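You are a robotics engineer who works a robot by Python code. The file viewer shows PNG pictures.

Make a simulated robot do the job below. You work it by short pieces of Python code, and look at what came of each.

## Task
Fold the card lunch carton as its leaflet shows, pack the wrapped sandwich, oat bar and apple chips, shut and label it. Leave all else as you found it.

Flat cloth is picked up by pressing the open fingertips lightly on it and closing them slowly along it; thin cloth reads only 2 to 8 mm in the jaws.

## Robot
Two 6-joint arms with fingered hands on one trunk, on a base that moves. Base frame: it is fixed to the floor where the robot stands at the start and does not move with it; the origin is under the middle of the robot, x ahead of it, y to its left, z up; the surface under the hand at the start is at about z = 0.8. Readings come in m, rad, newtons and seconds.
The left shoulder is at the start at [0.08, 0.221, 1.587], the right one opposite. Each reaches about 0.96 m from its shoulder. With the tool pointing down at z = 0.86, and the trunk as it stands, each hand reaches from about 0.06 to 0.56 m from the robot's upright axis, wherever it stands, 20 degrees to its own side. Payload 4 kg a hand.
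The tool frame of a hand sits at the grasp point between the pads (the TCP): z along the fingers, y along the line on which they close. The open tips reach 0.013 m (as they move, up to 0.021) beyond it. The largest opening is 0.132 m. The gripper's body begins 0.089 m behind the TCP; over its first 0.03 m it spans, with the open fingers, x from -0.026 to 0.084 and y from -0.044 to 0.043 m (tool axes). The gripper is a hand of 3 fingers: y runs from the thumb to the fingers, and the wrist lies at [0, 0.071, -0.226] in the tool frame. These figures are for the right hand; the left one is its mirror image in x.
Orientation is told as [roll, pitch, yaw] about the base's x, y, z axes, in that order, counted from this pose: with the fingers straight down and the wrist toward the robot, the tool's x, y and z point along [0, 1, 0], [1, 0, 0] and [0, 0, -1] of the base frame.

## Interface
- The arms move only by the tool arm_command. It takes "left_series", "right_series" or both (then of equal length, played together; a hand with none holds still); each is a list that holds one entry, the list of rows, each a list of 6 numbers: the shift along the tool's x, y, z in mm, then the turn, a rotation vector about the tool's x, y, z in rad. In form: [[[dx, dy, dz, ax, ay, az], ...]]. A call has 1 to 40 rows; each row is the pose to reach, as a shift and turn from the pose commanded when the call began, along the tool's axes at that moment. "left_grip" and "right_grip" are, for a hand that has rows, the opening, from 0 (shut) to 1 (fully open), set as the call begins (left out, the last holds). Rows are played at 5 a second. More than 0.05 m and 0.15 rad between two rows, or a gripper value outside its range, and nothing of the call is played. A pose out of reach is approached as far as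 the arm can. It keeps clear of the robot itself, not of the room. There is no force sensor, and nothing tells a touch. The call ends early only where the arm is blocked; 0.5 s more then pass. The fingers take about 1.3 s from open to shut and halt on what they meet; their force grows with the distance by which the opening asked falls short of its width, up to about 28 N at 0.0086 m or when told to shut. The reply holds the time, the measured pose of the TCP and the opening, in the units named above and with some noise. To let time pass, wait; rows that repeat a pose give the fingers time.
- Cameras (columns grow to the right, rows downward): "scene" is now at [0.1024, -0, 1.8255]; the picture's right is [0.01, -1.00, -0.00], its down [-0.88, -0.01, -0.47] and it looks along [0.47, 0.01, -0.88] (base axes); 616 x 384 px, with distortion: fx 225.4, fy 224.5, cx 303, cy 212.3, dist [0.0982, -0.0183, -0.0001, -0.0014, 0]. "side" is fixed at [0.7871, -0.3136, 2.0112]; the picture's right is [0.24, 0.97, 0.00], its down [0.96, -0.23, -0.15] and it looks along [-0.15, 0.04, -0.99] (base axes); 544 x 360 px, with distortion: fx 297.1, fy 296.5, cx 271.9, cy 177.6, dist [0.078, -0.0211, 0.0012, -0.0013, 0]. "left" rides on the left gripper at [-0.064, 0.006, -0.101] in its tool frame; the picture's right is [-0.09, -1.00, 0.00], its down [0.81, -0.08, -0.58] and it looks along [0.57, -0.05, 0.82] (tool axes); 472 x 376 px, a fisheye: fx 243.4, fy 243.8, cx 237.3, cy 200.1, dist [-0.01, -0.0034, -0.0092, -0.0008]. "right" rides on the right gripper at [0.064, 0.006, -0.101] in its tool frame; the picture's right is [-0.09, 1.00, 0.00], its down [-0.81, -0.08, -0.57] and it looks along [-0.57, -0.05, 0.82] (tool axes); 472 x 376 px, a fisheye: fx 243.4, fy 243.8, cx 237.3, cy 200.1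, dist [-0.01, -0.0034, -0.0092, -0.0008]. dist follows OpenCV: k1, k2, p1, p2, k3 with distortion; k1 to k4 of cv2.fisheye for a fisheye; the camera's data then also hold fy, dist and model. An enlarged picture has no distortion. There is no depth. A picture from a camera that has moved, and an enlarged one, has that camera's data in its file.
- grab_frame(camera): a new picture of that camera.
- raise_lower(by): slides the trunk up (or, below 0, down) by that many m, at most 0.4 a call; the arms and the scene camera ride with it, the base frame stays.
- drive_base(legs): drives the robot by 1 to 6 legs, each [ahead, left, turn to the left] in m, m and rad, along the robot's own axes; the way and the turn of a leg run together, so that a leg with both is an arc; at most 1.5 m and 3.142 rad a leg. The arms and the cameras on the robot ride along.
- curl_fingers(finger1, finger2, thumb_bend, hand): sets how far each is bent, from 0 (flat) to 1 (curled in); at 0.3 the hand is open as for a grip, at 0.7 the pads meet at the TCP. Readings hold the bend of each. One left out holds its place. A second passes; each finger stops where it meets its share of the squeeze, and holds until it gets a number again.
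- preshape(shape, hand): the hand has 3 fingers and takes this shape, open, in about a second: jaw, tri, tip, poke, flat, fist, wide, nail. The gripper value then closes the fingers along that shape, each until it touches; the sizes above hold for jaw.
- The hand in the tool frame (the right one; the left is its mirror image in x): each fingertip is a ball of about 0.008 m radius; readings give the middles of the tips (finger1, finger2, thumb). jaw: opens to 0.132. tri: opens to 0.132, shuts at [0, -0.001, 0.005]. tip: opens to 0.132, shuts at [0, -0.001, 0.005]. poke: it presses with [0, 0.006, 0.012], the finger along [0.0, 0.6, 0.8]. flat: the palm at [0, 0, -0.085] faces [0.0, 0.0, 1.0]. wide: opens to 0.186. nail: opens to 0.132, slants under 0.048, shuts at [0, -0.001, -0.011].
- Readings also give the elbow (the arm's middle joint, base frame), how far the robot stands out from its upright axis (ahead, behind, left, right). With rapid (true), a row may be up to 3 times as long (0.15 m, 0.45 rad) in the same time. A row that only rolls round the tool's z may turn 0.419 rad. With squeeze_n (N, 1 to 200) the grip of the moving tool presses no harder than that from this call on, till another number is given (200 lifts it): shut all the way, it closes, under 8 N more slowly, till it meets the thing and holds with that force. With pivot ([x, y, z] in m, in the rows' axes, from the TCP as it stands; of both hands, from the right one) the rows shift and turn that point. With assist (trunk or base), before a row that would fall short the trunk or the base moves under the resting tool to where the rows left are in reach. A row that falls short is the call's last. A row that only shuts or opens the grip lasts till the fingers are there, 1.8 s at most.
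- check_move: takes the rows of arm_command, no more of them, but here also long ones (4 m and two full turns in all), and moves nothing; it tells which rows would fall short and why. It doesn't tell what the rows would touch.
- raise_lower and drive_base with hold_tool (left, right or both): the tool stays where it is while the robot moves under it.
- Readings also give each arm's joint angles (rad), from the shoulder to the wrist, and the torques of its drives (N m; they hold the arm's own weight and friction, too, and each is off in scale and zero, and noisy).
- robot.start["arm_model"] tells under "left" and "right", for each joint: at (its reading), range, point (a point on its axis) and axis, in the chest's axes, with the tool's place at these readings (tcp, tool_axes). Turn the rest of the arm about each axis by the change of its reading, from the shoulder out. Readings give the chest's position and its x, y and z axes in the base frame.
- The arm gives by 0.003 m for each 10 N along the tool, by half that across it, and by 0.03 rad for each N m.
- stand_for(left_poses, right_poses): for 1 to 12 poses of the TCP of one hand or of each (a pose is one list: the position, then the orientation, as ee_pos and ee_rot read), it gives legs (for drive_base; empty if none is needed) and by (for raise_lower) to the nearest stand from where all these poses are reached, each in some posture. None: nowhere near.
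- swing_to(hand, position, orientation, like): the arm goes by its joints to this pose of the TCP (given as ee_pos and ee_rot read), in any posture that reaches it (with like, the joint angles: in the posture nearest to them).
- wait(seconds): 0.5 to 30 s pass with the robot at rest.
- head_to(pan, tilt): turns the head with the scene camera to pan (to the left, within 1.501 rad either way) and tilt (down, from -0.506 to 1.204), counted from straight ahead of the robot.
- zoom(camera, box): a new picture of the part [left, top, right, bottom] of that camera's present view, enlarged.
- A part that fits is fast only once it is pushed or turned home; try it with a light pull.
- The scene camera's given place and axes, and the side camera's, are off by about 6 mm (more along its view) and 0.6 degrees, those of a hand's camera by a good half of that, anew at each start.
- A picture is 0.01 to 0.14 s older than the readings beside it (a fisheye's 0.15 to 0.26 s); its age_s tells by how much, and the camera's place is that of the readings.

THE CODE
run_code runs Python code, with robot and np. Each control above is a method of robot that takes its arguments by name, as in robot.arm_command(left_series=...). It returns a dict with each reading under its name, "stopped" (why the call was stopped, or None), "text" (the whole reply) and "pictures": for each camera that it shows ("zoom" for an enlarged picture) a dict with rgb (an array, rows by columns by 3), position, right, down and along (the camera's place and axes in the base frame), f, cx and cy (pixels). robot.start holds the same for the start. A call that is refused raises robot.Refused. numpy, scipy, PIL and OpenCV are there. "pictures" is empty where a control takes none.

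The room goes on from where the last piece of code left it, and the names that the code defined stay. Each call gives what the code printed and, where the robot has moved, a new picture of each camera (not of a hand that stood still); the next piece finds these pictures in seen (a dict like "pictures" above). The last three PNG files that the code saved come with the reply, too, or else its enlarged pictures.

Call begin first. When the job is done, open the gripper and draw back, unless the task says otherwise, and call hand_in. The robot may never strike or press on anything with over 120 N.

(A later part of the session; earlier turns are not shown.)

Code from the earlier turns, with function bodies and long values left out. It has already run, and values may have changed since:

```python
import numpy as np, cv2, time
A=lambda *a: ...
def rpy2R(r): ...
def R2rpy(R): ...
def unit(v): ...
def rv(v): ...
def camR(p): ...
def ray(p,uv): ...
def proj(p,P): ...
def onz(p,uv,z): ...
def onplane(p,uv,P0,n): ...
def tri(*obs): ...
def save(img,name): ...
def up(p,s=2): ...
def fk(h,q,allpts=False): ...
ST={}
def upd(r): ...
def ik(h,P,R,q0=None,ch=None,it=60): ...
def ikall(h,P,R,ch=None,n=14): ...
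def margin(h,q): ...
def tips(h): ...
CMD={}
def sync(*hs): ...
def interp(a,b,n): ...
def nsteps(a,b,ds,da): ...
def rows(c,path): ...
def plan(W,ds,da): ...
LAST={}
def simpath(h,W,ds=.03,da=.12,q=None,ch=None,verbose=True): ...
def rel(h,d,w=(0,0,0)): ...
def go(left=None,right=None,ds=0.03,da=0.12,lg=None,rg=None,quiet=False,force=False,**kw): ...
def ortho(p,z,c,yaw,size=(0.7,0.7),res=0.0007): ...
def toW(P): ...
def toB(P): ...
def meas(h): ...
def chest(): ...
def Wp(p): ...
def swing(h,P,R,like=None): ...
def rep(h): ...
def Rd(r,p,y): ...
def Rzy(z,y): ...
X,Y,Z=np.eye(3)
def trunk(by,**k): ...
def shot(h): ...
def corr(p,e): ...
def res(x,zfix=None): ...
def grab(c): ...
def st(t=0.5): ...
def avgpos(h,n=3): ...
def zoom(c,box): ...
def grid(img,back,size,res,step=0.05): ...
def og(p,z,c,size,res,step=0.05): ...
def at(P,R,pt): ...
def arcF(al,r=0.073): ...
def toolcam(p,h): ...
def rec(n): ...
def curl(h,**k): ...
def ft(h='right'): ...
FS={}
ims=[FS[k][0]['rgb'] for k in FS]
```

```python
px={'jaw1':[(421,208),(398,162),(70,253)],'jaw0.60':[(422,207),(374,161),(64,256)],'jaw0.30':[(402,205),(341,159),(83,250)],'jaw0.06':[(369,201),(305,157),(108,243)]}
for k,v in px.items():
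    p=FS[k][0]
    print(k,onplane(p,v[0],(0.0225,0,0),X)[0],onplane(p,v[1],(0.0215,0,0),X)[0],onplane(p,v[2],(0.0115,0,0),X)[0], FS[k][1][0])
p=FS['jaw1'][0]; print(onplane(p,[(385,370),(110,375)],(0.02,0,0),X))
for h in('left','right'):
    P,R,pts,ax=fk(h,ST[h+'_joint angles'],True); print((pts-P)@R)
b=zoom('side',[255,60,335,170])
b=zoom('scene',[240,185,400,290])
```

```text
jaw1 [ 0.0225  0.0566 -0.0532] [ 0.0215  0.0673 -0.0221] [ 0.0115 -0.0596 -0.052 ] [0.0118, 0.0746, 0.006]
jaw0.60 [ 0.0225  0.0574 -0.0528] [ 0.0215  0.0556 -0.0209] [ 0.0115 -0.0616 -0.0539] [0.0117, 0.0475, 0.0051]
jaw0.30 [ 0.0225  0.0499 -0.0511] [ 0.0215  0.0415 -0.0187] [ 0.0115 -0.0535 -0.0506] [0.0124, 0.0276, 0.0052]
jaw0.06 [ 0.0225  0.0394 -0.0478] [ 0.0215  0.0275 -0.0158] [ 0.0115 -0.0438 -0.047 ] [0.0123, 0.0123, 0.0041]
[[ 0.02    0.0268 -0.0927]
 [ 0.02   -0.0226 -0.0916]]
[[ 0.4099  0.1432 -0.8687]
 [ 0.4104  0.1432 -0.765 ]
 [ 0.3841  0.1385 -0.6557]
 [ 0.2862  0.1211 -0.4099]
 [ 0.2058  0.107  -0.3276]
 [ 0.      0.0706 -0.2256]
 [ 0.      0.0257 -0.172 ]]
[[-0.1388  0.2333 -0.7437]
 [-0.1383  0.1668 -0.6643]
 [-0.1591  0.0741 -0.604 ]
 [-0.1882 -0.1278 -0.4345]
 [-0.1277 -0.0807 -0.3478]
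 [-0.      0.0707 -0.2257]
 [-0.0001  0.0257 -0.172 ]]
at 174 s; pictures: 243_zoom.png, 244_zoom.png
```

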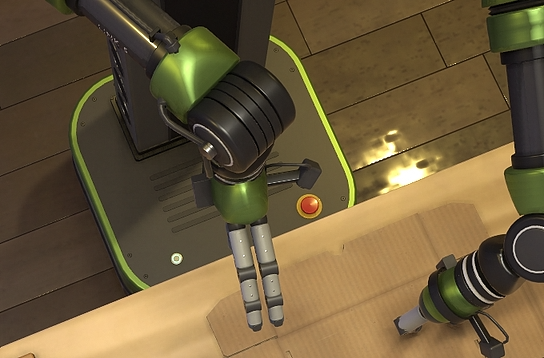

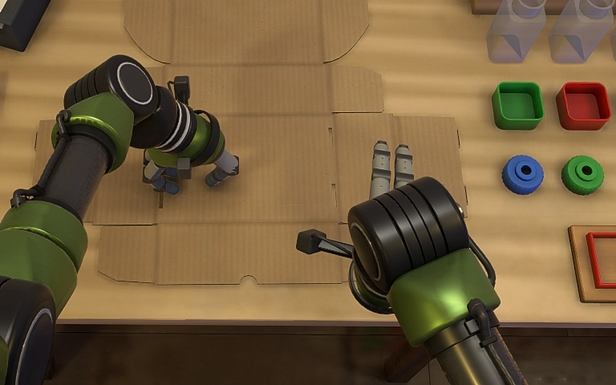

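```python
lib5=r'''
_G=[0,0.06,0.3,0.6,1.0]
_FM=[(.0365,-.047),(.0394,-.0478),(.05,-.051),(.0574,-.0528),(.0566,-.0532)]
_FD=[(.024,-.015),(.0275,-.0158),(.0415,-.0187),(.0556,-.021),(.0673,-.022)]
_TM=[(-.041,-.046),(-.0438,-.047),(-.0535,-.0506),(-.0616,-.054),(-.0596,-.052)]
def _ip(T,g): return A([np.interp(g,_G,[t[i] for t in T]) for i in(0,1)])
def fing(g): return A(0,0.008+0.066*g,0.005)
def thumb(g): return A(0,-0.009-0.066*g,0.004)
def caps(a,b,r0,r1,name,step=0.006):
    a=A(a);b=A(b);n=max(2,int(np.linalg.norm(b-a)/step)+1)
    return [(a+(b-a)*t,r0+(r1-r0)*t,name) for t in np.linspace(0,1,n)]
def handsph(h,g,gt=None):
    gt=g if gt is None else gt
    S=[]; m=1 if h=='right' else -1
    for x in(.012,-.012):
        M=A(x,*_ip(_FM,g));D=A(x,*_ip(_FD,g));T=fing(g)+A(x,0,0)
        S+=caps((x,.033,-.098),M,.012,.011,'fprox')+caps(M,D,.011,.0095,'fmid')+caps(D,T,.009,.008,'ftip',.004)
    M=A(0,*_ip(_TM,gt));T=thumb(gt);D=(M+T)/2
    S+=caps((0,-.033,-.098),M,.013,.012,'tprox')+caps(M,D,.011,.0095,'tmid')+caps(D,T,.009,.008,'ttip',.004)
    S+=caps((0,-.018,-.117),(0,.018,-.117),.03,.03,'palm',.012)+caps((0,0,-.14),(0,.07,-.226),.036,.036,'neck',.015)
    S+=[(A(m*.071,.006,-.111),.02,'cam'),(A(m*.045,.006,-.125),.013,'cam'),(A(-m*.035,0,-.13),.02,'box'),(A(0,.07,-.226),.058,'wrist')]
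    return np.array([s[0] for s in S]),A([s[1] for s in S]),[s[2] for s in S]
_HC={}
def handW(h,pose,g,q=None,gt=None):
    k=(h,round(g,3),gt)
    if k not in _HC: _HC[k]=handsph(h,g,gt)
    C,r,n=_HC[k]; C=pose[0]+C@pose[1].T
    if q is not None:
        c,CR=chest(); _,_,pts,_=fk(h,q,True); pts=c+pts@CR.T
        S=caps(pts[5],pts[3],.045,.055,'forearm',.03)
        C=np.r_[C,[s[0] for s in S]]; r=np.r_[r,[s[1] for s in S]]; n=n+[s[2] for s in S]
    return C,r,n
# carton: name:(parent, hinge point, hinge axis, outline in the flat)
PAN={'base':(None,None,None,[(-.0765,-.119),(-.0765,.119),(.0765,.119),(.0765,-.119)]),
 'F':('base',(-.0765,0),(0,1),[(-.0765,-.116),(-.0765,.116),(-.155,.116),(-.155,-.116)]),
 'B':('base',(.0765,0),(0,-1),[(.0765,-.116),(.0765,.116),(.156,.116),(.156,-.116)]),
 'L':('B',(.156,0),(0,-1),[(.156,-.1075),(.156,.1075),(.305,.1075),(.305,-.1075)]),
 'T':('L',(.305,0),(0,-1),[(.305,-.102),(.305,.102),(.358,.102),(.373,.096),(.379,.08),(.379,-.08),(.373,-.096),(.358,-.102)])}
for s_,m in(('l',1),('r',-1)):
    ear=[(.080,.116),(.081,.188),(.138,.188),(.151,.165),(.154,.116)]
    PAN['eF'+s_]=('F',(0,m*.116),(m,0),[(-x,m*y) for x,y in ear])
    PAN['eB'+s_]=('B',(0,m*.116),(m,0),[(x,m*y) for x,y in ear])
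    PAN['f'+s_]=('L',(0,m*.1075),(m,0),[(x,m*y) for x,y in[(.158,.1075),(.163,.128),(.178,.15),(.2,.168),(.225,.179),(.274,.179),(.299,.1075)]])
    PAN['o'+s_]=('base',(0,m*.119),(m,0),[(x,m*y) for x,y in[(-.078,.119),(.078,.119),(.078,.198),(-.078,.198)]])
    PAN['s'+s_]=('o'+s_,(0,m*.198),(m,0),[(x,m*y) for x,y in[(-.0745,.198),(.0745,.198),(.0745,.205),(-.0745,.205)]])
    PAN['i'+s_]=('s'+s_,(0,m*.205),(m,0),[(x,m*y) for x,y in[(-.074,.205),(.074,.205),(.071,.282),(-.071,.282)]])
BOX={'x':0.,'y':0.,'th':0.}
def frames(b):
    R=rv([0,0,np.radians(b['th'])])@rv([np.radians(b.get('rx',0)),np.radians(b.get('ry',0)),0])
    T={'base':(R,A(b['x'],b['y'],0.001+b.get('z',0)))}
    for k,(par,hp,ax,_) in PAN.items():
        if par is None: continue
        Rp,tp=T[par]; Rk=rv(A(*ax,0)*np.radians(b.get(k,0))); p=A(*hp,0)
        T[k]=(Rp@Rk,tp+Rp@(p-Rk@p))
    return T
def pp(k,x,y,n=0,b=None,**o):
    R,t=frames({**(b or BOX),**o})[k]; return R@A(x,y,n)+t
def bp(x,y,z=0): return A(BOX['x'],BOX['y'],0)+rv([0,0,np.radians(BOX['th'])])@A(x,y,z)
def bR(R): return rv([0,0,np.radians(BOX['th'])])@R
def polys(b):
    T=frames(b); return {k:np.c_[A(PAN[k][3]),np.zeros(len(PAN[k][3]))]@T[k][0].T+T[k][1] for k in PAN}
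def pdist(k,T,C):
    L=(C-T[k][1])@T[k][0]; V=A(PAN[k][3]); W=np.roll(V,-1,0); E=W-V
    d=L[:,None,:2]-V[None]; t=np.clip((d*E).sum(2)/(E*E).sum(1),0,1); e=np.linalg.norm(d-t[...,None]*E,axis=2).min(1)
    cr=E[None,:,0]*d[...,1]-E[None,:,1]*d[...,0]; ins=(cr>=0).all(1)|(cr<=0).all(1)
    return np.hypot(np.where(ins,0,e),L[:,2])
OBST={'sand':(A(.045,.335,0),A(.15,.44,.035)),'disp':(A(.17,.32,0),A(.31,.45,.11)),'chips':(A(-.07,.33,0),A(.02,.43,.02)),
      'right':(A(-.17,-.9,0),A(.16,-.325,.035)),'bottles':(A(.16,-.6,0),A(.24,-.33,.12)),'leaflet':(A(.25,-.75,0),A(.42,-.31,.36)),'table':(A(-.192,-2,-.04),A(.5,.47,0)),'wall':(A(.5,-2,-1),A(.6,2,2))}
def clear(H,b=None,thr=0.008):
    C,r,n=H; T=frames(b or BOX); out={}
    D={k:pdist(k,T,C)-r-0.001 for k in PAN}
    for k,(lo,hi) in OBST.items(): D[k]=np.linalg.norm(C-np.clip(C,lo,hi),axis=1)-r
    for k,d in D.items():
        for i in np.where(d<thr)[0]:
            key=n[i]+'-'+k; out[key]=min(out.get(key,1),d[i])
    return out
def hh(H1,H2):
    d=np.linalg.norm(H1[0][:,None]-H2[0][None],axis=2)-H1[1][:,None]-H2[1][None]; i,j=np.unravel_index(d.argmin(),d.shape)
    return d[i,j],H1[2][i]+'/'+H2[2][j]
def gripnow(h): return float(np.clip(ST[h+'_grip_width']/0.132,0,1))
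def check(h,W,g,boxes=None,other=None,thr=0.006,start=None,q=None,ds=.012,da=.1):
    W=[W] if isinstance(W,tuple) else W; cur=start or CMD[h]; q=A(ST[h+'_joint angles'] if q is None else q)
    o='left' if h=='right' else 'right'
    HO=other if other is not None else handW(o,CMD[o],gripnow(o),A(ST[o+'_joint angles']))
    res={}; worst=0; mm=9; hm=(9,''); jump=0
    for i,w in enumerate(W):
        w=(A(w[0]),w[1]); b={**BOX,**(boxes[i] if boxes else {})}
        pts=interp(cur,w,nsteps(cur,w,ds,da))
        for p in pts:
            q1,e=ik(h,*p,q); jump=max(jump,np.abs(q1-q).max()); q=q1; worst=max(worst,e); mm=min(mm,margin(h,q)); H=handW(h,p,g,q)
            for k,d in clear(H,b,thr).items():
                if d<res.get(k,(1,))[0]: res[k]=(d,i)
            d=hh(H,HO)
            if d[0]<hm[0]: hm=d
        cur=w
    print(h,'ikerr %.4f margin %.2f jump %.2f'%(worst,mm,jump),'q',q.round(2),'hands %.0f %s'%(hm[0]*1000,hm[1]),{k:'%.0f@%d'%(v[0]*1000,v[1]) for k,v in res.items()})
    return q
def overlay(p,b=None,s=2,hands=False,keys=None):
    img=up(p,s).copy()
    for k,P in polys(b or BOX).items():
        if keys and k not in keys: continue
        for a,c in zip(P,np.roll(P,-1,0)):
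            Q=np.linspace(a,c,12); 
            if ((Q-A(p['position']))@A(p['along'])).min()<0.01: continue
            uv=(proj(p,Q)+.5)*s-.5
            if np.abs(uv).max()<2e4: cv2.polylines(img,[np.round(uv*8).astype(np.int32)],False,(0,255,255),1,cv2.LINE_AA,3)
    return img
def zoomat(c,P,half):
    p=grab(c); u,v=proj(p,P)[0]; H,W=p['rgb'].shape[:2]; hw=half*W/H if c in('scene','side') else half
    u=np.clip(u,hw,W-hw); v=np.clip(v,half,H-half)
    return zoom(c,[u-hw,v-half,u+hw,v+half])
'''
open('lib5.py','w').write(lib5); exec(lib5)
W=[(A(-0.06,-0.10,0.12),Rd(0,-10,-60)),(A(-0.02,-0.075,0.06),Rd(0,0,-90)),(A(-0.02,-0.075,0.03),Rd(0,0,-90))]
check('right',W,0.25)
go(right=W,rg=0.25); st(1)
go(right=(A(-0.02,-0.075,0.010),Rd(0,0,-90)),ds=.007); print(tips('right')[:,2],tips('left')[:,2])
go(left=rel('left',(-0.078,0,0)),right=rel('right',(-0.078,0,0)),ds=0.008)
```

```text
right ikerr 0.0000 margin 0.30 jump 0.07 q [-0.19  0.25  0.    0.92  0.76 -1.15  1.44] hands 26 tprox/tprox {}
right pos [-0.019  -0.076   0.0303] rpy [ -0.2   0.1 -89.5] err mm [ 1.  -1.   0.3] ang [0.001 0.003 0.009] w 0.032
right pos [-0.0187 -0.0752  0.015 ] rpy [  0.1   0.3 -89.5] err mm [ 1.3 -0.2  5. ] ang [ 0.005 -0.001  0.009] w 0.0327
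[0.0099 0.0098 0.0107] [0.0106 0.0105 0.0125]
left pos [-0.0938  0.074   0.0163] rpy [-0.6  0.2 90.4] err mm [ 4.2 -1.   4.3] ang [-0.003 -0.01   0.007] w 0.0332
right pos [-0.0956 -0.0749  0.016 ] rpy [  0.1  -0.1 -89.5] err mm [2.4 0.1 6. ] ang [-0.002 -0.002  0.009] w 0.0342
at 183 s; pictures: scene, right, left, side
```

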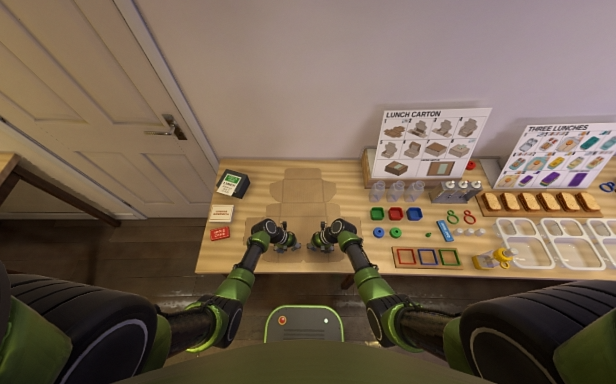

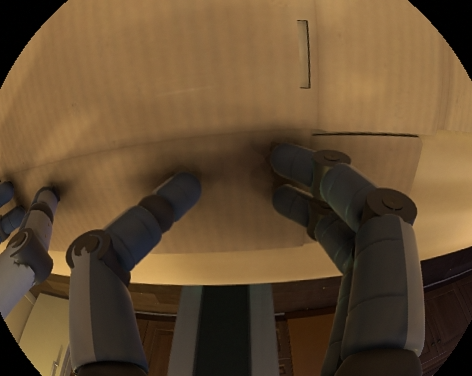

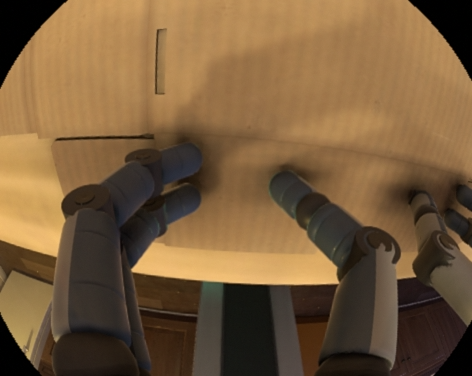

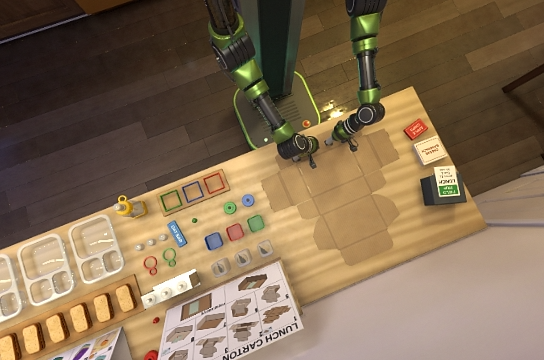

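```python
go(left=rel('left',(0,0,0.03)),right=rel('right',(0,0,0.03)),quiet=True)
go(right=(A(-0.10,-0.22,0.16),Rd(0,-10,-70)),rg=1,quiet=True)
go(left=(A(0.0,0.0,0.04),Rd(0,0,90)),lg=1.0,quiet=True); st(1)
go(left=(A(0.0,0.0,0.011),Rd(0,0,90)),ds=.007); print(tips('left')[:,2],ST['left_joint torques'])
p0=grab('left')
go(left=rel('left',(-0.03,0,0)),ds=0.005); print(tips('left')[:,2],ST['left_joint torques'])
save(np.hstack([p0['rgb'],grab('left')['rgb']]),'a.png')
```

```text
left pos [0.0003 0.0012 0.013 ] rpy [-0.1 -0.1 90.3] err mm [0.3 1.2 2. ] ang [ 0.002 -0.002  0.005] w 0.1307
[0.0088 0.0084 0.0095] [0.56, 12.95, 2.26, 5.56, 0.06, 0.0, -0.13]
left pos [-0.0283  0.0012  0.0125] rpy [-0.3 -0.1 90.3] err mm [1.7 1.2 1.5] ang [ 0.002 -0.005  0.005] w 0.1312
[0.0079 0.0075 0.009 ] [-1.19, 8.97, 1.56, 4.45, -0.04, -0.58, 0.14]
at 191 s; pictures: scene, right, left, side, a.png
```

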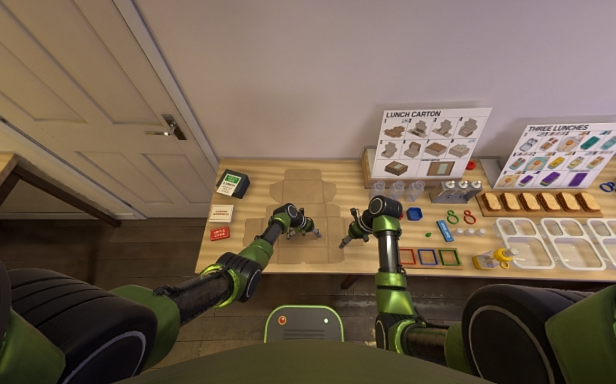

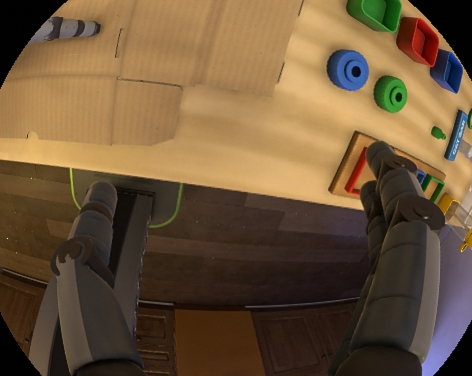

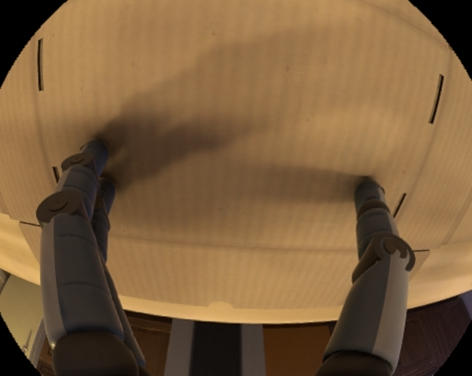

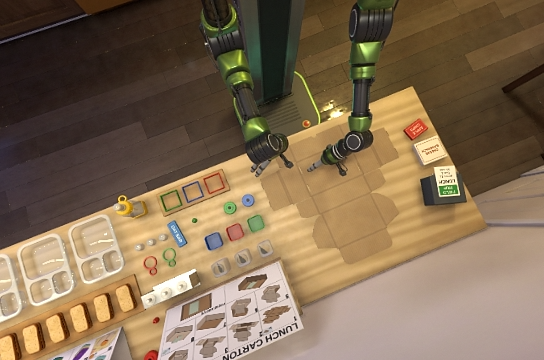

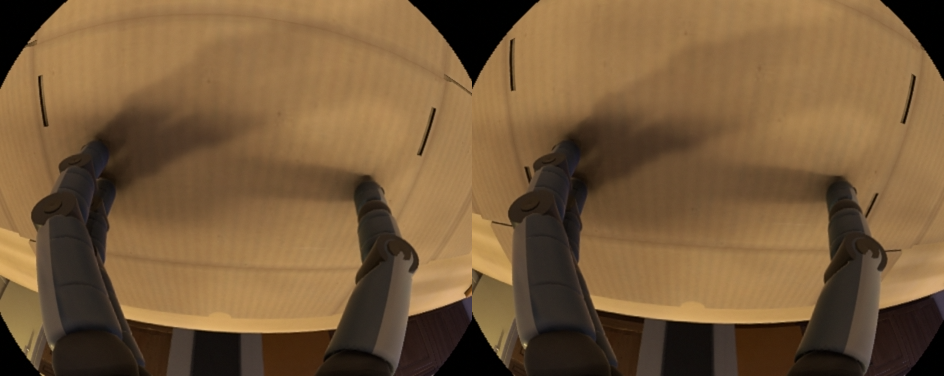

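```python
go(left=rel('left',(0,0,0.05)),quiet=True)
WL=[(A(0.105,0.24,0.08),Rd(0,0,90)),(A(0.105,0.24,0.025),Rd(0,0,90))]
WR=[(A(0.105,-0.24,0.08),Rd(0,0,-90)),(A(0.105,-0.24,0.025),Rd(0,0,-90))]
check('left',WL,0.2); check('right',WR,0.2)
go(left=WL,right=WR,lg=.2,rg=.2); st(1)
def touch(hs,d,step=0.0015,n=12,lag=0.002,verbose=True):
    d=unit(d); hs=list(hs); e0={h:(meas(h)[0]-CMD[h][0])@d for h in hs}; act=list(hs)
    for i in range(n):
        go(**{h:rel(h,d*step) for h in act},quiet=True); 
        for h in list(act):
            e=e0[h]-(meas(h)[0]-CMD[h][0])@d
            if verbose: print(h,'cmd',CMD[h][0],'lag %.1f'%(e*1000),tips(h)[:,2],ST[h+'_joint torques'][1:6])
            if e>lag: act.remove(h)
        if not act: break
go(left=(A(0.105,0.24,0.017),Rd(0,0,90)),right=(A(0.105,-0.24,0.017),Rd(0,0,-90))); st(.5)
touch(['left','right'],-Z,n=6)
```

```text
left ikerr 0.0428 margin 0.13 jump 0.19 q [ 0.18  0.72  0.    0.16  0.74 -1.13  0.99] hands 134 tprox/ttip {}
right ikerr 0.0441 margin 0.08 jump 0.36 q [ 0.15  0.75  0.    0.11  0.75 -1.11  0.99] hands 105 tprox/tprox {}
Traceback (most recent call last):
  File "code34", line 5, in <module>
    go(left=WL,right=WR,lg=.2,rg=.2); st(1)
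    ~~^^^^^^^^^^^^^^^^^^^^^^^^^^^^^^
RuntimeError: unreachable left err 0.0428 q [ 0.18  0.72  0.    0.16  0.74 -1.13  0.99]
at 192 s; pictures: scene, left, side
```

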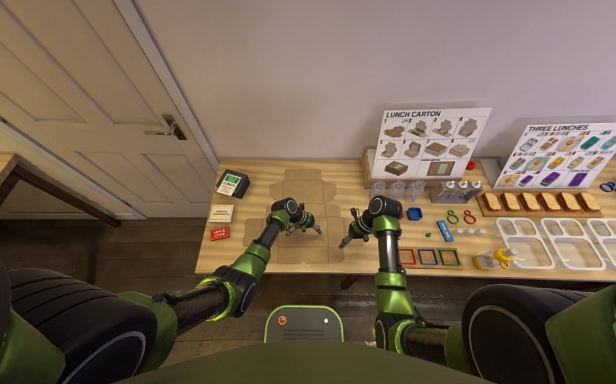

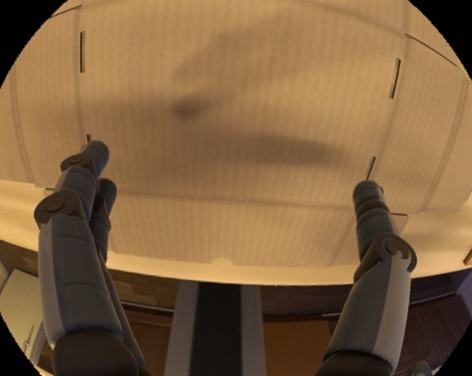

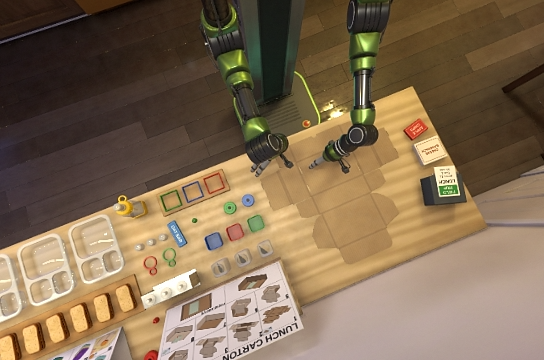

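```python
go(left=rel('left',(0,0.05,0.13)),right=rel('right',(0.05,0,0.04),(0,0,-.2)),quiet=True)
trunk(-0.10)
check('left',WL,0.2); check('right',WR,0.2)
go(left=WL,right=WR,lg=.2,rg=.2); st(1)
def touch(hs,d,step=0.0015,n=12,lag=0.002,verbose=True):
    d=unit(d); hs=list(hs); e0={h:(meas(h)[0]-CMD[h][0])@d for h in hs}; act=list(hs)
    for i in range(n):
        go(**{h:rel(h,d*step) for h in act},quiet=True); 
        for h in list(act):
            e=e0[h]-(meas(h)[0]-CMD[h][0])@d
            if verbose: print(h,'cmd',CMD[h][0],'lag %.1f'%(e*1000),tips(h)[:,2],ST[h+'_joint torques'][1:6])
            if e>lag: act.remove(h)
        if not act: break
go(left=(A(0.105,0.24,0.018),Rd(0,0,90)),right=(A(0.105,-0.24,0.018),Rd(0,0,-90))); st(.5)
touch(['left','right'],-Z,n=6)
```

```text
chest [-0.5121 -0.0042  0.679 ]
left ikerr 0.0000 margin 0.37 jump 0.07 q [ 0.18  0.55  0.    0.75  0.69 -1.47  1.26] hands 142 tprox/tprox {}
right ikerr 0.0000 margin 0.17 jump 0.08 q [ 0.15  0.56  0.    0.72  0.69 -1.45  1.27] hands 128 tprox/tmid {}
left pos [0.104  0.2399 0.0242] rpy [ 0.1  0.1 89.8] err mm [-1.  -0.1 -0.8] ang [-0.002  0.002 -0.004] w 0.0265
right pos [ 0.1044 -0.2393  0.0241] rpy [ -0.1   0.1 -90. ] err mm [-0.6  0.7 -0.9] ang [0.001 0.001 0.001] w 0.0268
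left pos [0.1054 0.239  0.0175] rpy [ 0.1  0.1 89.8] err mm [ 0.4 -1.  -0.5] ang [-0.002  0.002 -0.004] w 0.0265
right pos [ 0.1039 -0.2388  0.0186] rpy [ -0.2   0.1 -90. ] err mm [-1.1  1.2  0.6] ang [0.001 0.003 0.001] w 0.0268
left cmd [0.105  0.24   0.0165] lag 0.4 [0.0107 0.0111 0.0115] [17.44, 2.43, 6.03, 0.32, -0.28]
right cmd [ 0.105  -0.24    0.0165] lag -0.3 [0.0116 0.0119 0.0123] [19.17, 1.07, 7.28, 0.65, -0.24]
left cmd [0.105 0.24  0.015] lag -0.0 [0.0088 0.0092 0.0096] [17.2, 2.22, 6.09, 0.37, -0.26]
right cmd [ 0.105 -0.24   0.015] lag -0.2 [0.0103 0.0105 0.0109] [20.08, 1.04, 6.47, 0.74, -0.1]
left cmd [0.105  0.24   0.0135] lag 0.1 [0.0074 0.008  0.0082] [17.2, 1.82, 6.49, 0.16, -0.16]
right cmd [ 0.105  -0.24    0.0135] lag 1.0 [0.0099 0.0102 0.0106] [20.06, 1.01, 6.45, 0.73, -0.12]
left cmd [0.105 0.24  0.012] lag 2.4 [0.0083 0.0088 0.009 ] [15.48, 2.12, 6.39, 0.18, -0.46]
right cmd [ 0.105 -0.24   0.012] lag 0.2 [0.0077 0.0079 0.0083] [20.05, 1.03, 6.51, 0.69, -0.15]
right cmd [ 0.105  -0.24    0.0105] lag 0.9 [0.0069 0.0071 0.0075] [18.6, 1.12, 5.39, 0.7, -0.1]
right cmd [ 0.105 -0.24   0.009] lag 2.3 [0.0067 0.007  0.0074] [17.75, 1.07, 4.86, 0.48, 0.17]
at 206 s; pictures: scene, right, left, side
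```

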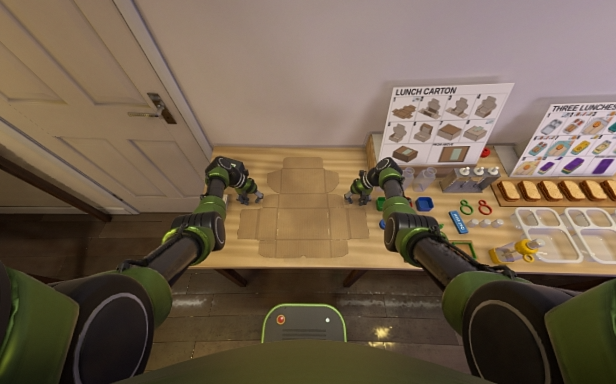

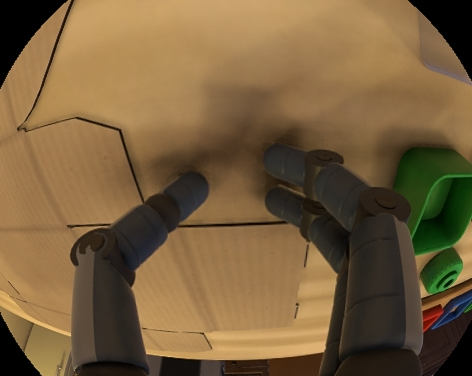

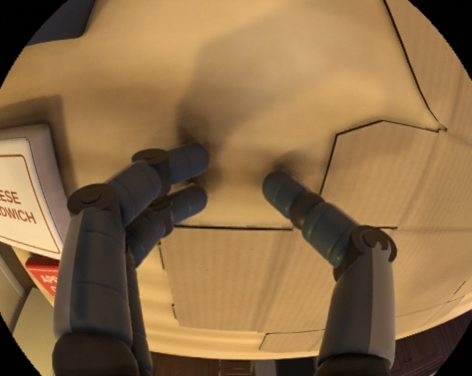

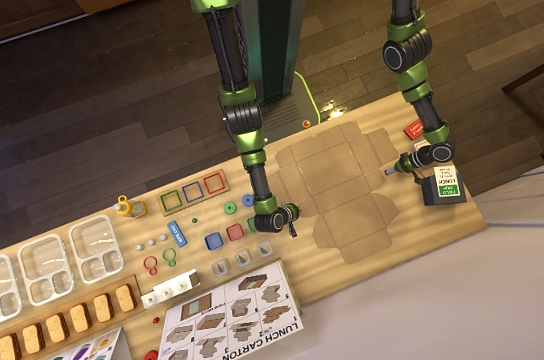

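```python
go(left=rel('left',(-0.05,0,-0.0005)),right=rel('right',(-0.05,0,0.001)),ds=0.005); print(tips('left')[:,2],tips('right')[:,2])
```

```text
left pos [0.0555 0.2406 0.0126] rpy [ 0.1  0.2 90. ] err mm [0.5 0.6 1.1] ang [-0.003  0.001 -0.001] w 0.027
right pos [ 0.0544 -0.2399  0.0118] rpy [  0.2  -0.2 -90. ] err mm [-0.6  0.1  1.8] ang [-0.004 -0.004 -0.   ] w 0.0269
[0.007  0.0075 0.0079] [0.0067 0.0068 0.0071]
at 208 s; pictures: scene, right, left, side
```

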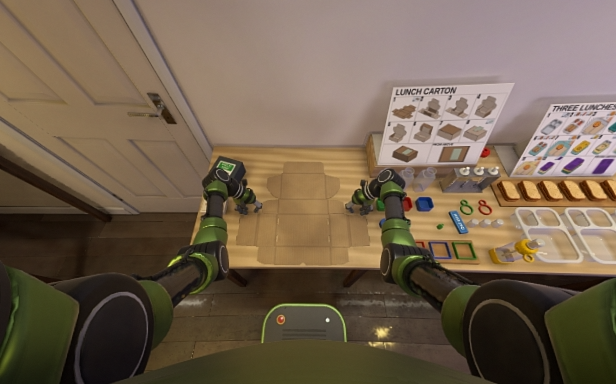

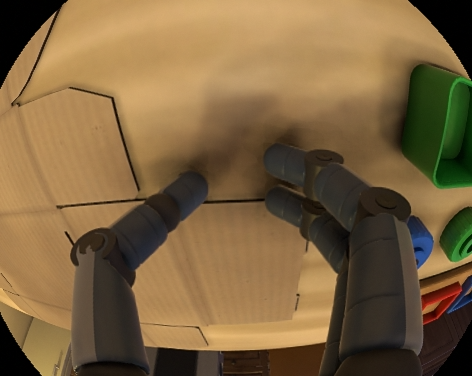

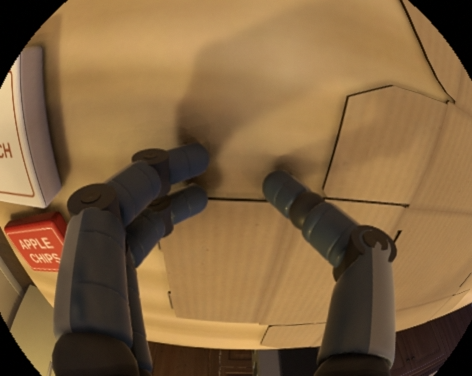

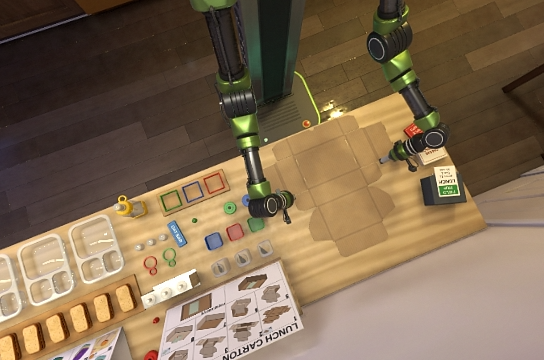

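```python
go(left=rel('left',(-0.056,0,0)),right=rel('right',(-0.056,0,0)),ds=0.006)
go(left=[rel('left',(0.004,0,0.01)),(A(0.0,0.17,0.16),Rd(0,0,90))],right=[rel('right',(0.004,0,0.01)),(A(0.0,-0.17,0.16),Rd(0,0,-90))],lg=1,rg=1,quiet=True); st(1)
BOX['x']=-0.09
pl=zoom('left',[70,0,400,250]); pr=zoom('right',[70,0,400,250])
save(np.hstack([og(pl,0.001,(-0.09,0.125),(0.25,0.36),0.0005),og(pr,0.001,(-0.09,-0.125),(0.25,0.36),0.0005)]),'a.png')
```

```text
left pos [0.0003 0.2397 0.012 ] rpy [-0.1  0.2 90. ] err mm [ 1.3 -0.3  0.5] ang [-0.003 -0.001 -0.001] w 0.0275
right pos [-0.0012 -0.2388  0.0121] rpy [  0.2  -0.1 -90. ] err mm [-0.2  1.2  2.1] ang [-0.002 -0.004  0.001] w 0.0268
at 214 s; pictures: scene, right, left, side, a.png
```

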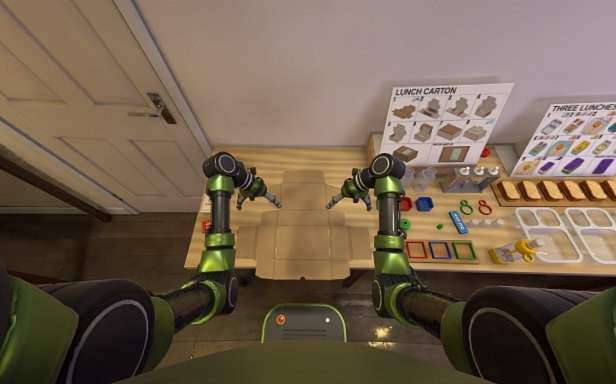

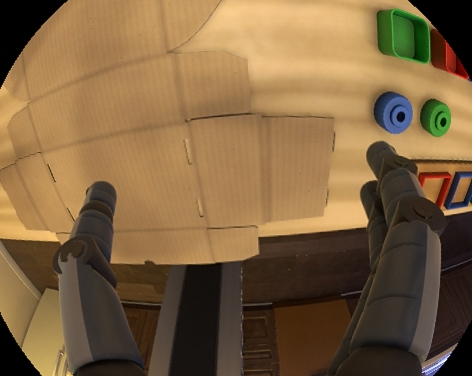

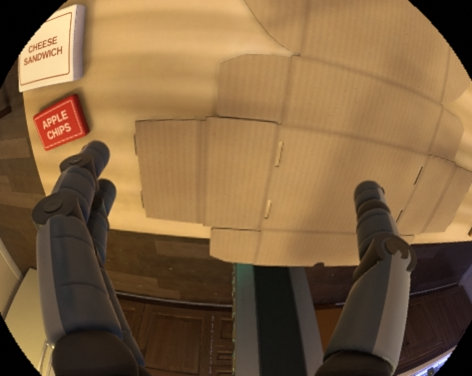

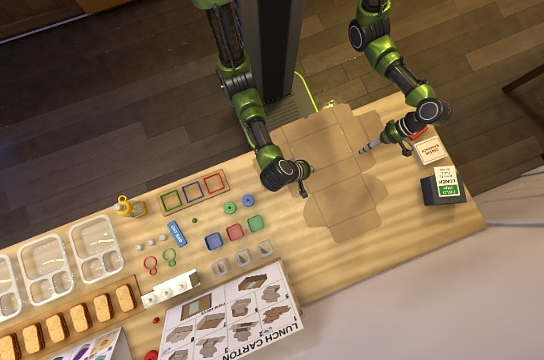

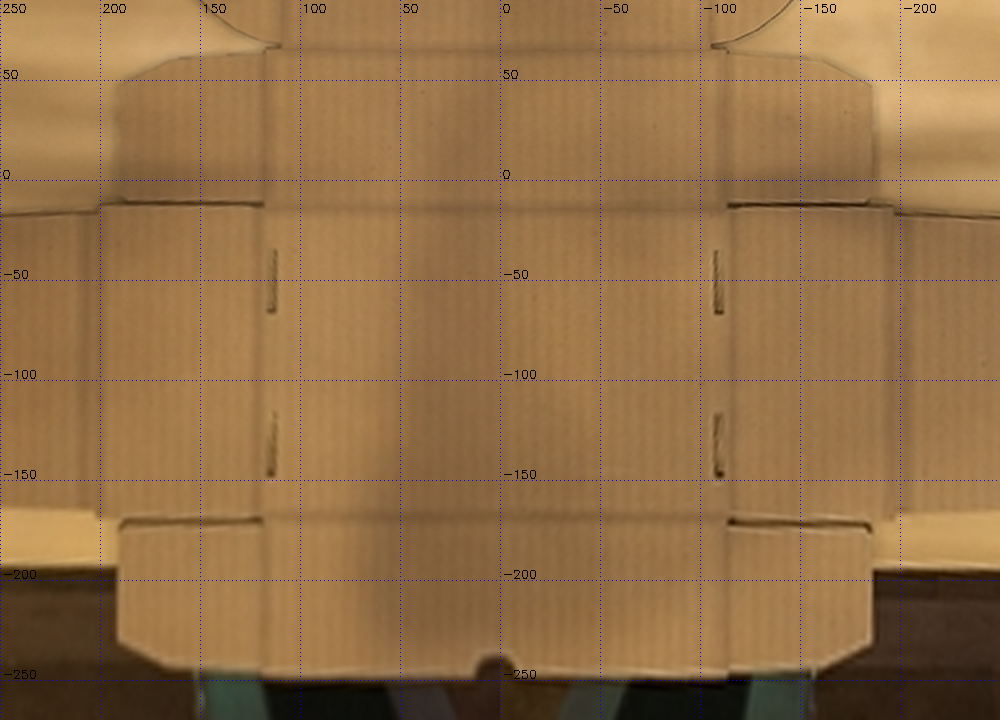

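```python
BOX.update(x=-0.0915,y=0.0025,th=-0.2)
def drive(a,l=0,t=0,**k):
    r=upd(robot.drive_base(legs=[[a,l,t]],**k)); print(r['stopped'],chest()[0]); sync()
drive(-0.08); trunk(0.04)
def foldF(al,y=-0.055,r=0.064,g=0.3):
    pit=np.interp(al,[-20,0,60,130],[-72,-72,-40,-22])
    return at(pp('F',-0.0765-r,y,-0.009,F=al),bR(Rd(0,pit,0)),thumb(g))
WL=[(bp(0.01,0.085,0.08),bR(Rd(0,0,90))),(bp(0.01,0.085,0.025),bR(Rd(0,0,90)))]
ql=check('left',WL,0.25)
HO=handW('left',WL[-1],0.25,ql)
pre=foldF(-10); 
WR=[(A(-0.2,-0.14,0.14),Rd(0,-35,-35)),(pre[0]+A(-0.05,0,0.06),pre[1]),(pre[0]+A(-0.05,0,0),pre[1]),pre]
q=check('right',WR,0.3,other=HO)
als=list(range(0,126,5))
check('right',[foldF(a) for a in als],0.3,boxes=[{'F':a} for a in als],other=HO,start=pre,q=q,ds=1,da=1)
```

```text
None [-0.5898 -0.0022  0.6795]
chest [-0.5922 -0.0016  0.7189]
left ikerr 0.0000 margin 0.19 jump 0.05 q [-0.13  0.2   0.    1.16  0.72 -1.32  1.54] hands 125 tprox/ttip {}
right ikerr 0.0000 margin 0.11 jump 0.08 q [-1.05 -0.31  0.    1.36 -0.65 -0.86  1.43] hands 136 ftip/tprox {}
right ikerr 0.0000 margin 0.18 jump 0.10 q [-0.43  0.1   0.    1.46  0.12 -1.83  0.44] hands 41 cam/box {'ttip-F': '-0@9'}
at 217 s; pictures: scene, right, left, side
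```

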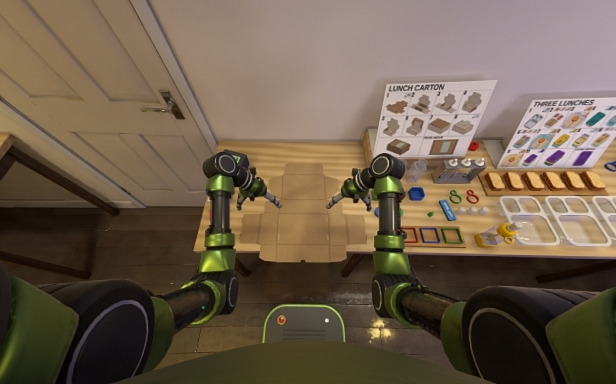

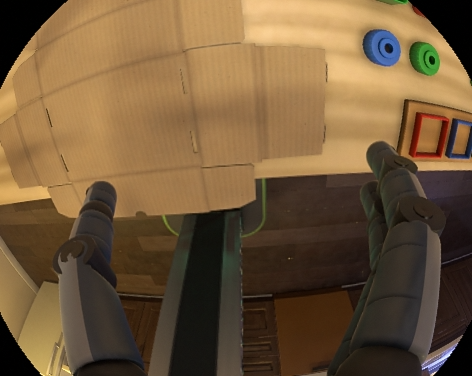

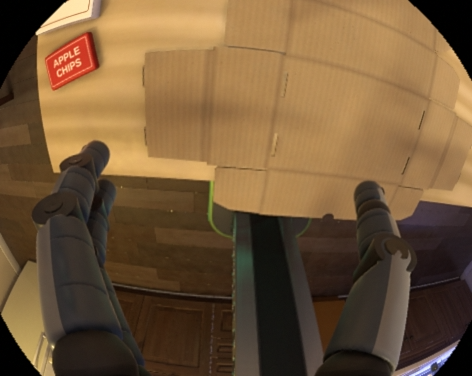

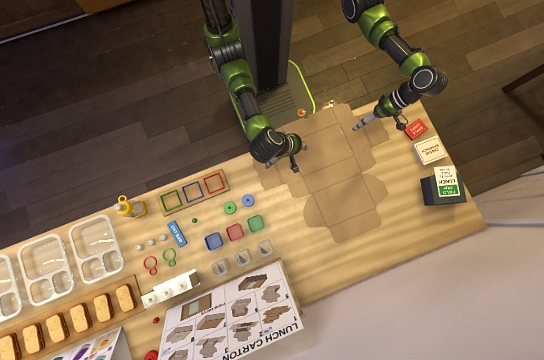

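```python
def cm(h,W):
    W=[W] if isinstance(W,tuple) else W
    r=robot.check_move(**{h+'_series':[rows(CMD[h],W)]}); print(r['text'][:700])
cm('right',WR)
go(left=WL,lg=.25); st(.6)
go(left=(bp(0.01,0.085,0.0095),WL[-1][1]),ds=0.006); print(tips('left')[:,2])
go(right=WR[:-1],rg=.3); st(.5)
go(right=pre,ds=0.012); print(tips('right'))
```

```text
every row is in reach
right fingertips at the last pose, as now bent (base frame): [[0.435, -0.101, 0.881], [0.439, -0.124, 0.881], [0.391, -0.12, 0.74]]
left pos [-0.0766  0.0862  0.0267] rpy [-0.1 -0.1 89.7] err mm [ 4.6 -1.2  1.7] ang [ 0.001 -0.001 -0.001] w 0.032
left pos [-0.0775  0.0863  0.0156] rpy [-0.2  0.1 89.7] err mm [ 3.7 -1.2  6.1] ang [-0.001 -0.003 -0.001] w 0.0333
[0.0104 0.0095 0.0115]
right pos [-0.2752 -0.0535  0.0127] rpy [  0.3 -72.3  -0.6] err mm [-0.6 -1.4  3.1] ang [ 0.001 -0.005 -0.002] w 0.0389
right pos [-0.2228 -0.0532  0.011 ] rpy [  0.3 -72.1  -0.6] err mm [ 1.8 -1.2  1.4] ang [ 0.002 -0.001 -0.001] w 0.0389
[[-0.2085 -0.041   0.0365]
 [-0.2085 -0.0648  0.0368]
 [-0.2274 -0.0537 -0.0183]]
at 228 s; pictures: scene, right, left, side
```

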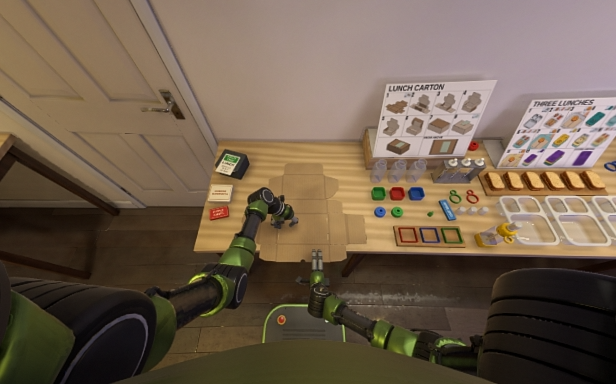

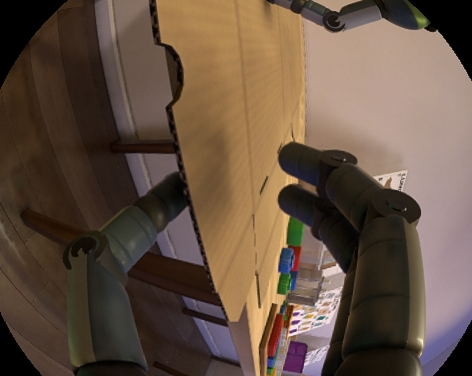

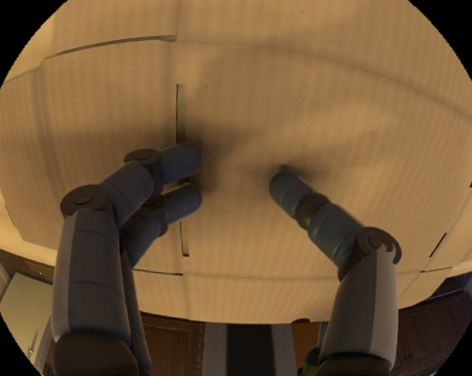

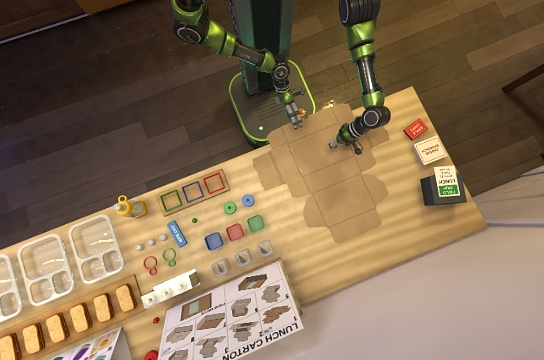

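```python
print(ST['right_joint torques'])
go(right=[foldF(a) for a in range(-5,46,5)]); print(ST['right_joint torques']); p45=grab('right')
go(right=[foldF(a) for a in range(50,96,5)]); print(ST['right_joint torques']); p95=grab('right')
go(right=[foldF(a) for a in range(90,44,-5)]); print(ST['right_joint torques']); st(1)
pb=grab('right')
save(np.hstack([overlay(p45,{**BOX,'F':45},1),overlay(p95,{**BOX,'F':95},1),overlay(pb,{**BOX,'F':70},1)]),'a.png')
```

```text
[0.92, 2.32, 0.96, 5.99, -0.64, 0.07, -0.11]
right pos [-0.2028 -0.0537  0.0631] rpy [ -0.1 -48.1   0.1] err mm [ 0.7 -1.6 -0.9] ang [-0.001 -0.002  0.003] w 0.04
[0.05, 6.57, 1.02, 11.1, -0.79, 0.64, -0.11]
right pos [-0.1469 -0.0533  0.0857] rpy [  0.2 -31.2  -0.2] err mm [ 2.1 -1.   1.9] ang [ 0.003 -0.003  0.002] w 0.0378
[0.95, 10.94, 0.88, 8.7, -0.31, 0.5, -0.08]
right pos [-0.2019 -0.0523  0.0657] rpy [  0.1 -48.   -0.2] err mm [ 1.6 -0.2  1.7] ang [ 0.001 -0.     0.   ] w 0.0392
[0.31, 2.78, 0.92, 7.6, -0.26, 0.18, -0.01]
at 237 s; pictures: scene, right, side, a.png
```

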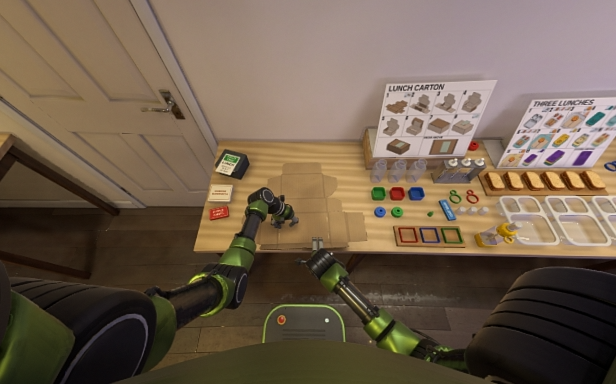

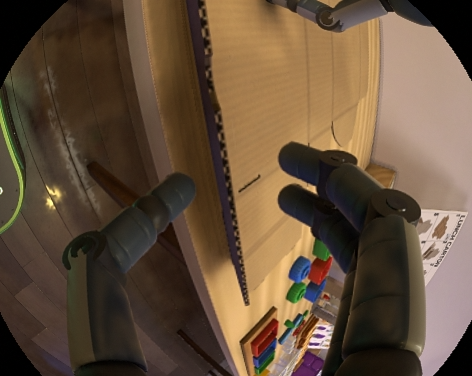

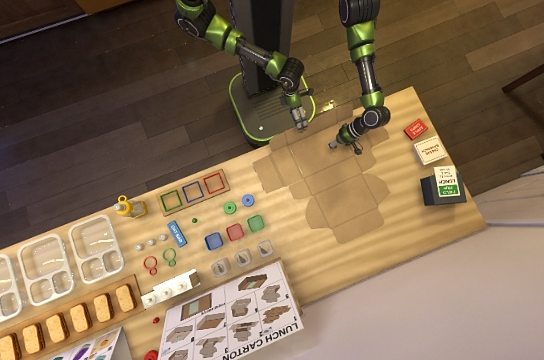

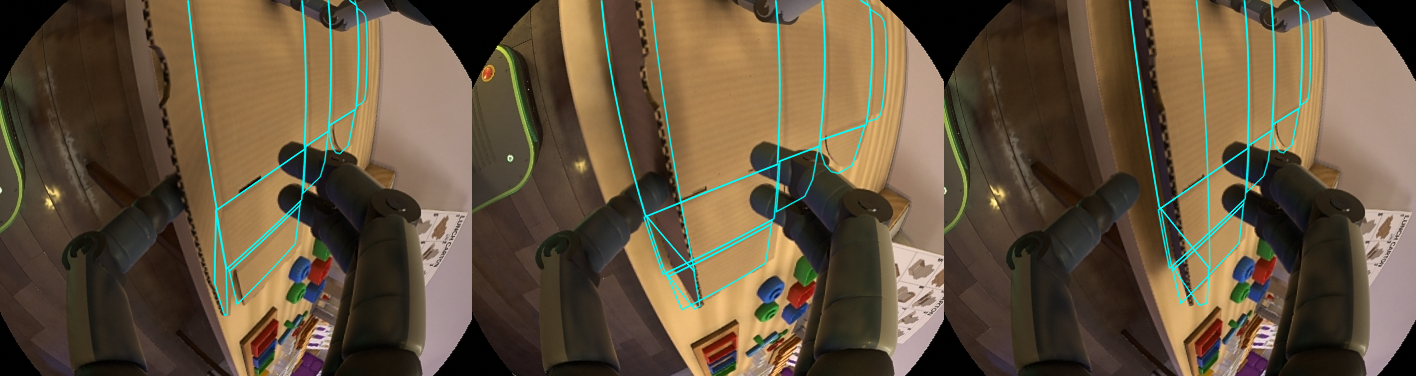

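```python
go(right=[foldF(a) for a in range(55,126,5)]); st(1.0); print(ST['right_joint torques']); p125=grab('right'); l125=grab('left')
go(right=[foldF(a) for a in range(120,69,-5)]); st(1)
pb=grab('right'); lb=grab('left')
save(np.hstack([overlay(p125,{**BOX,'F':125},1.5),overlay(pb,{**BOX,'F':90},1.5)]),'a.png')
save(np.hstack([overlay(l125,{**BOX,'F':125},1.5),overlay(lb,{**BOX,'F':90},1.5)]),'b.png')
```

```text
right pos [-0.1125 -0.0532  0.0765] rpy [  0.1 -23.   -0.1] err mm [ 1.5 -0.8  2.9] ang [0.002 0.004 0.002] w 0.0386
[1.08, 12.21, 0.95, 7.69, -0.42, 0.3, -0.02]
right pos [-0.1748 -0.0529  0.0798] rpy [ -0.1 -37.7  -0.1] err mm [ 3.3 -0.7  1.1] ang [-0.002 -0.005  0.   ] w 0.0384
at 245 s; pictures: scene, right, side, a.png, b.png
```

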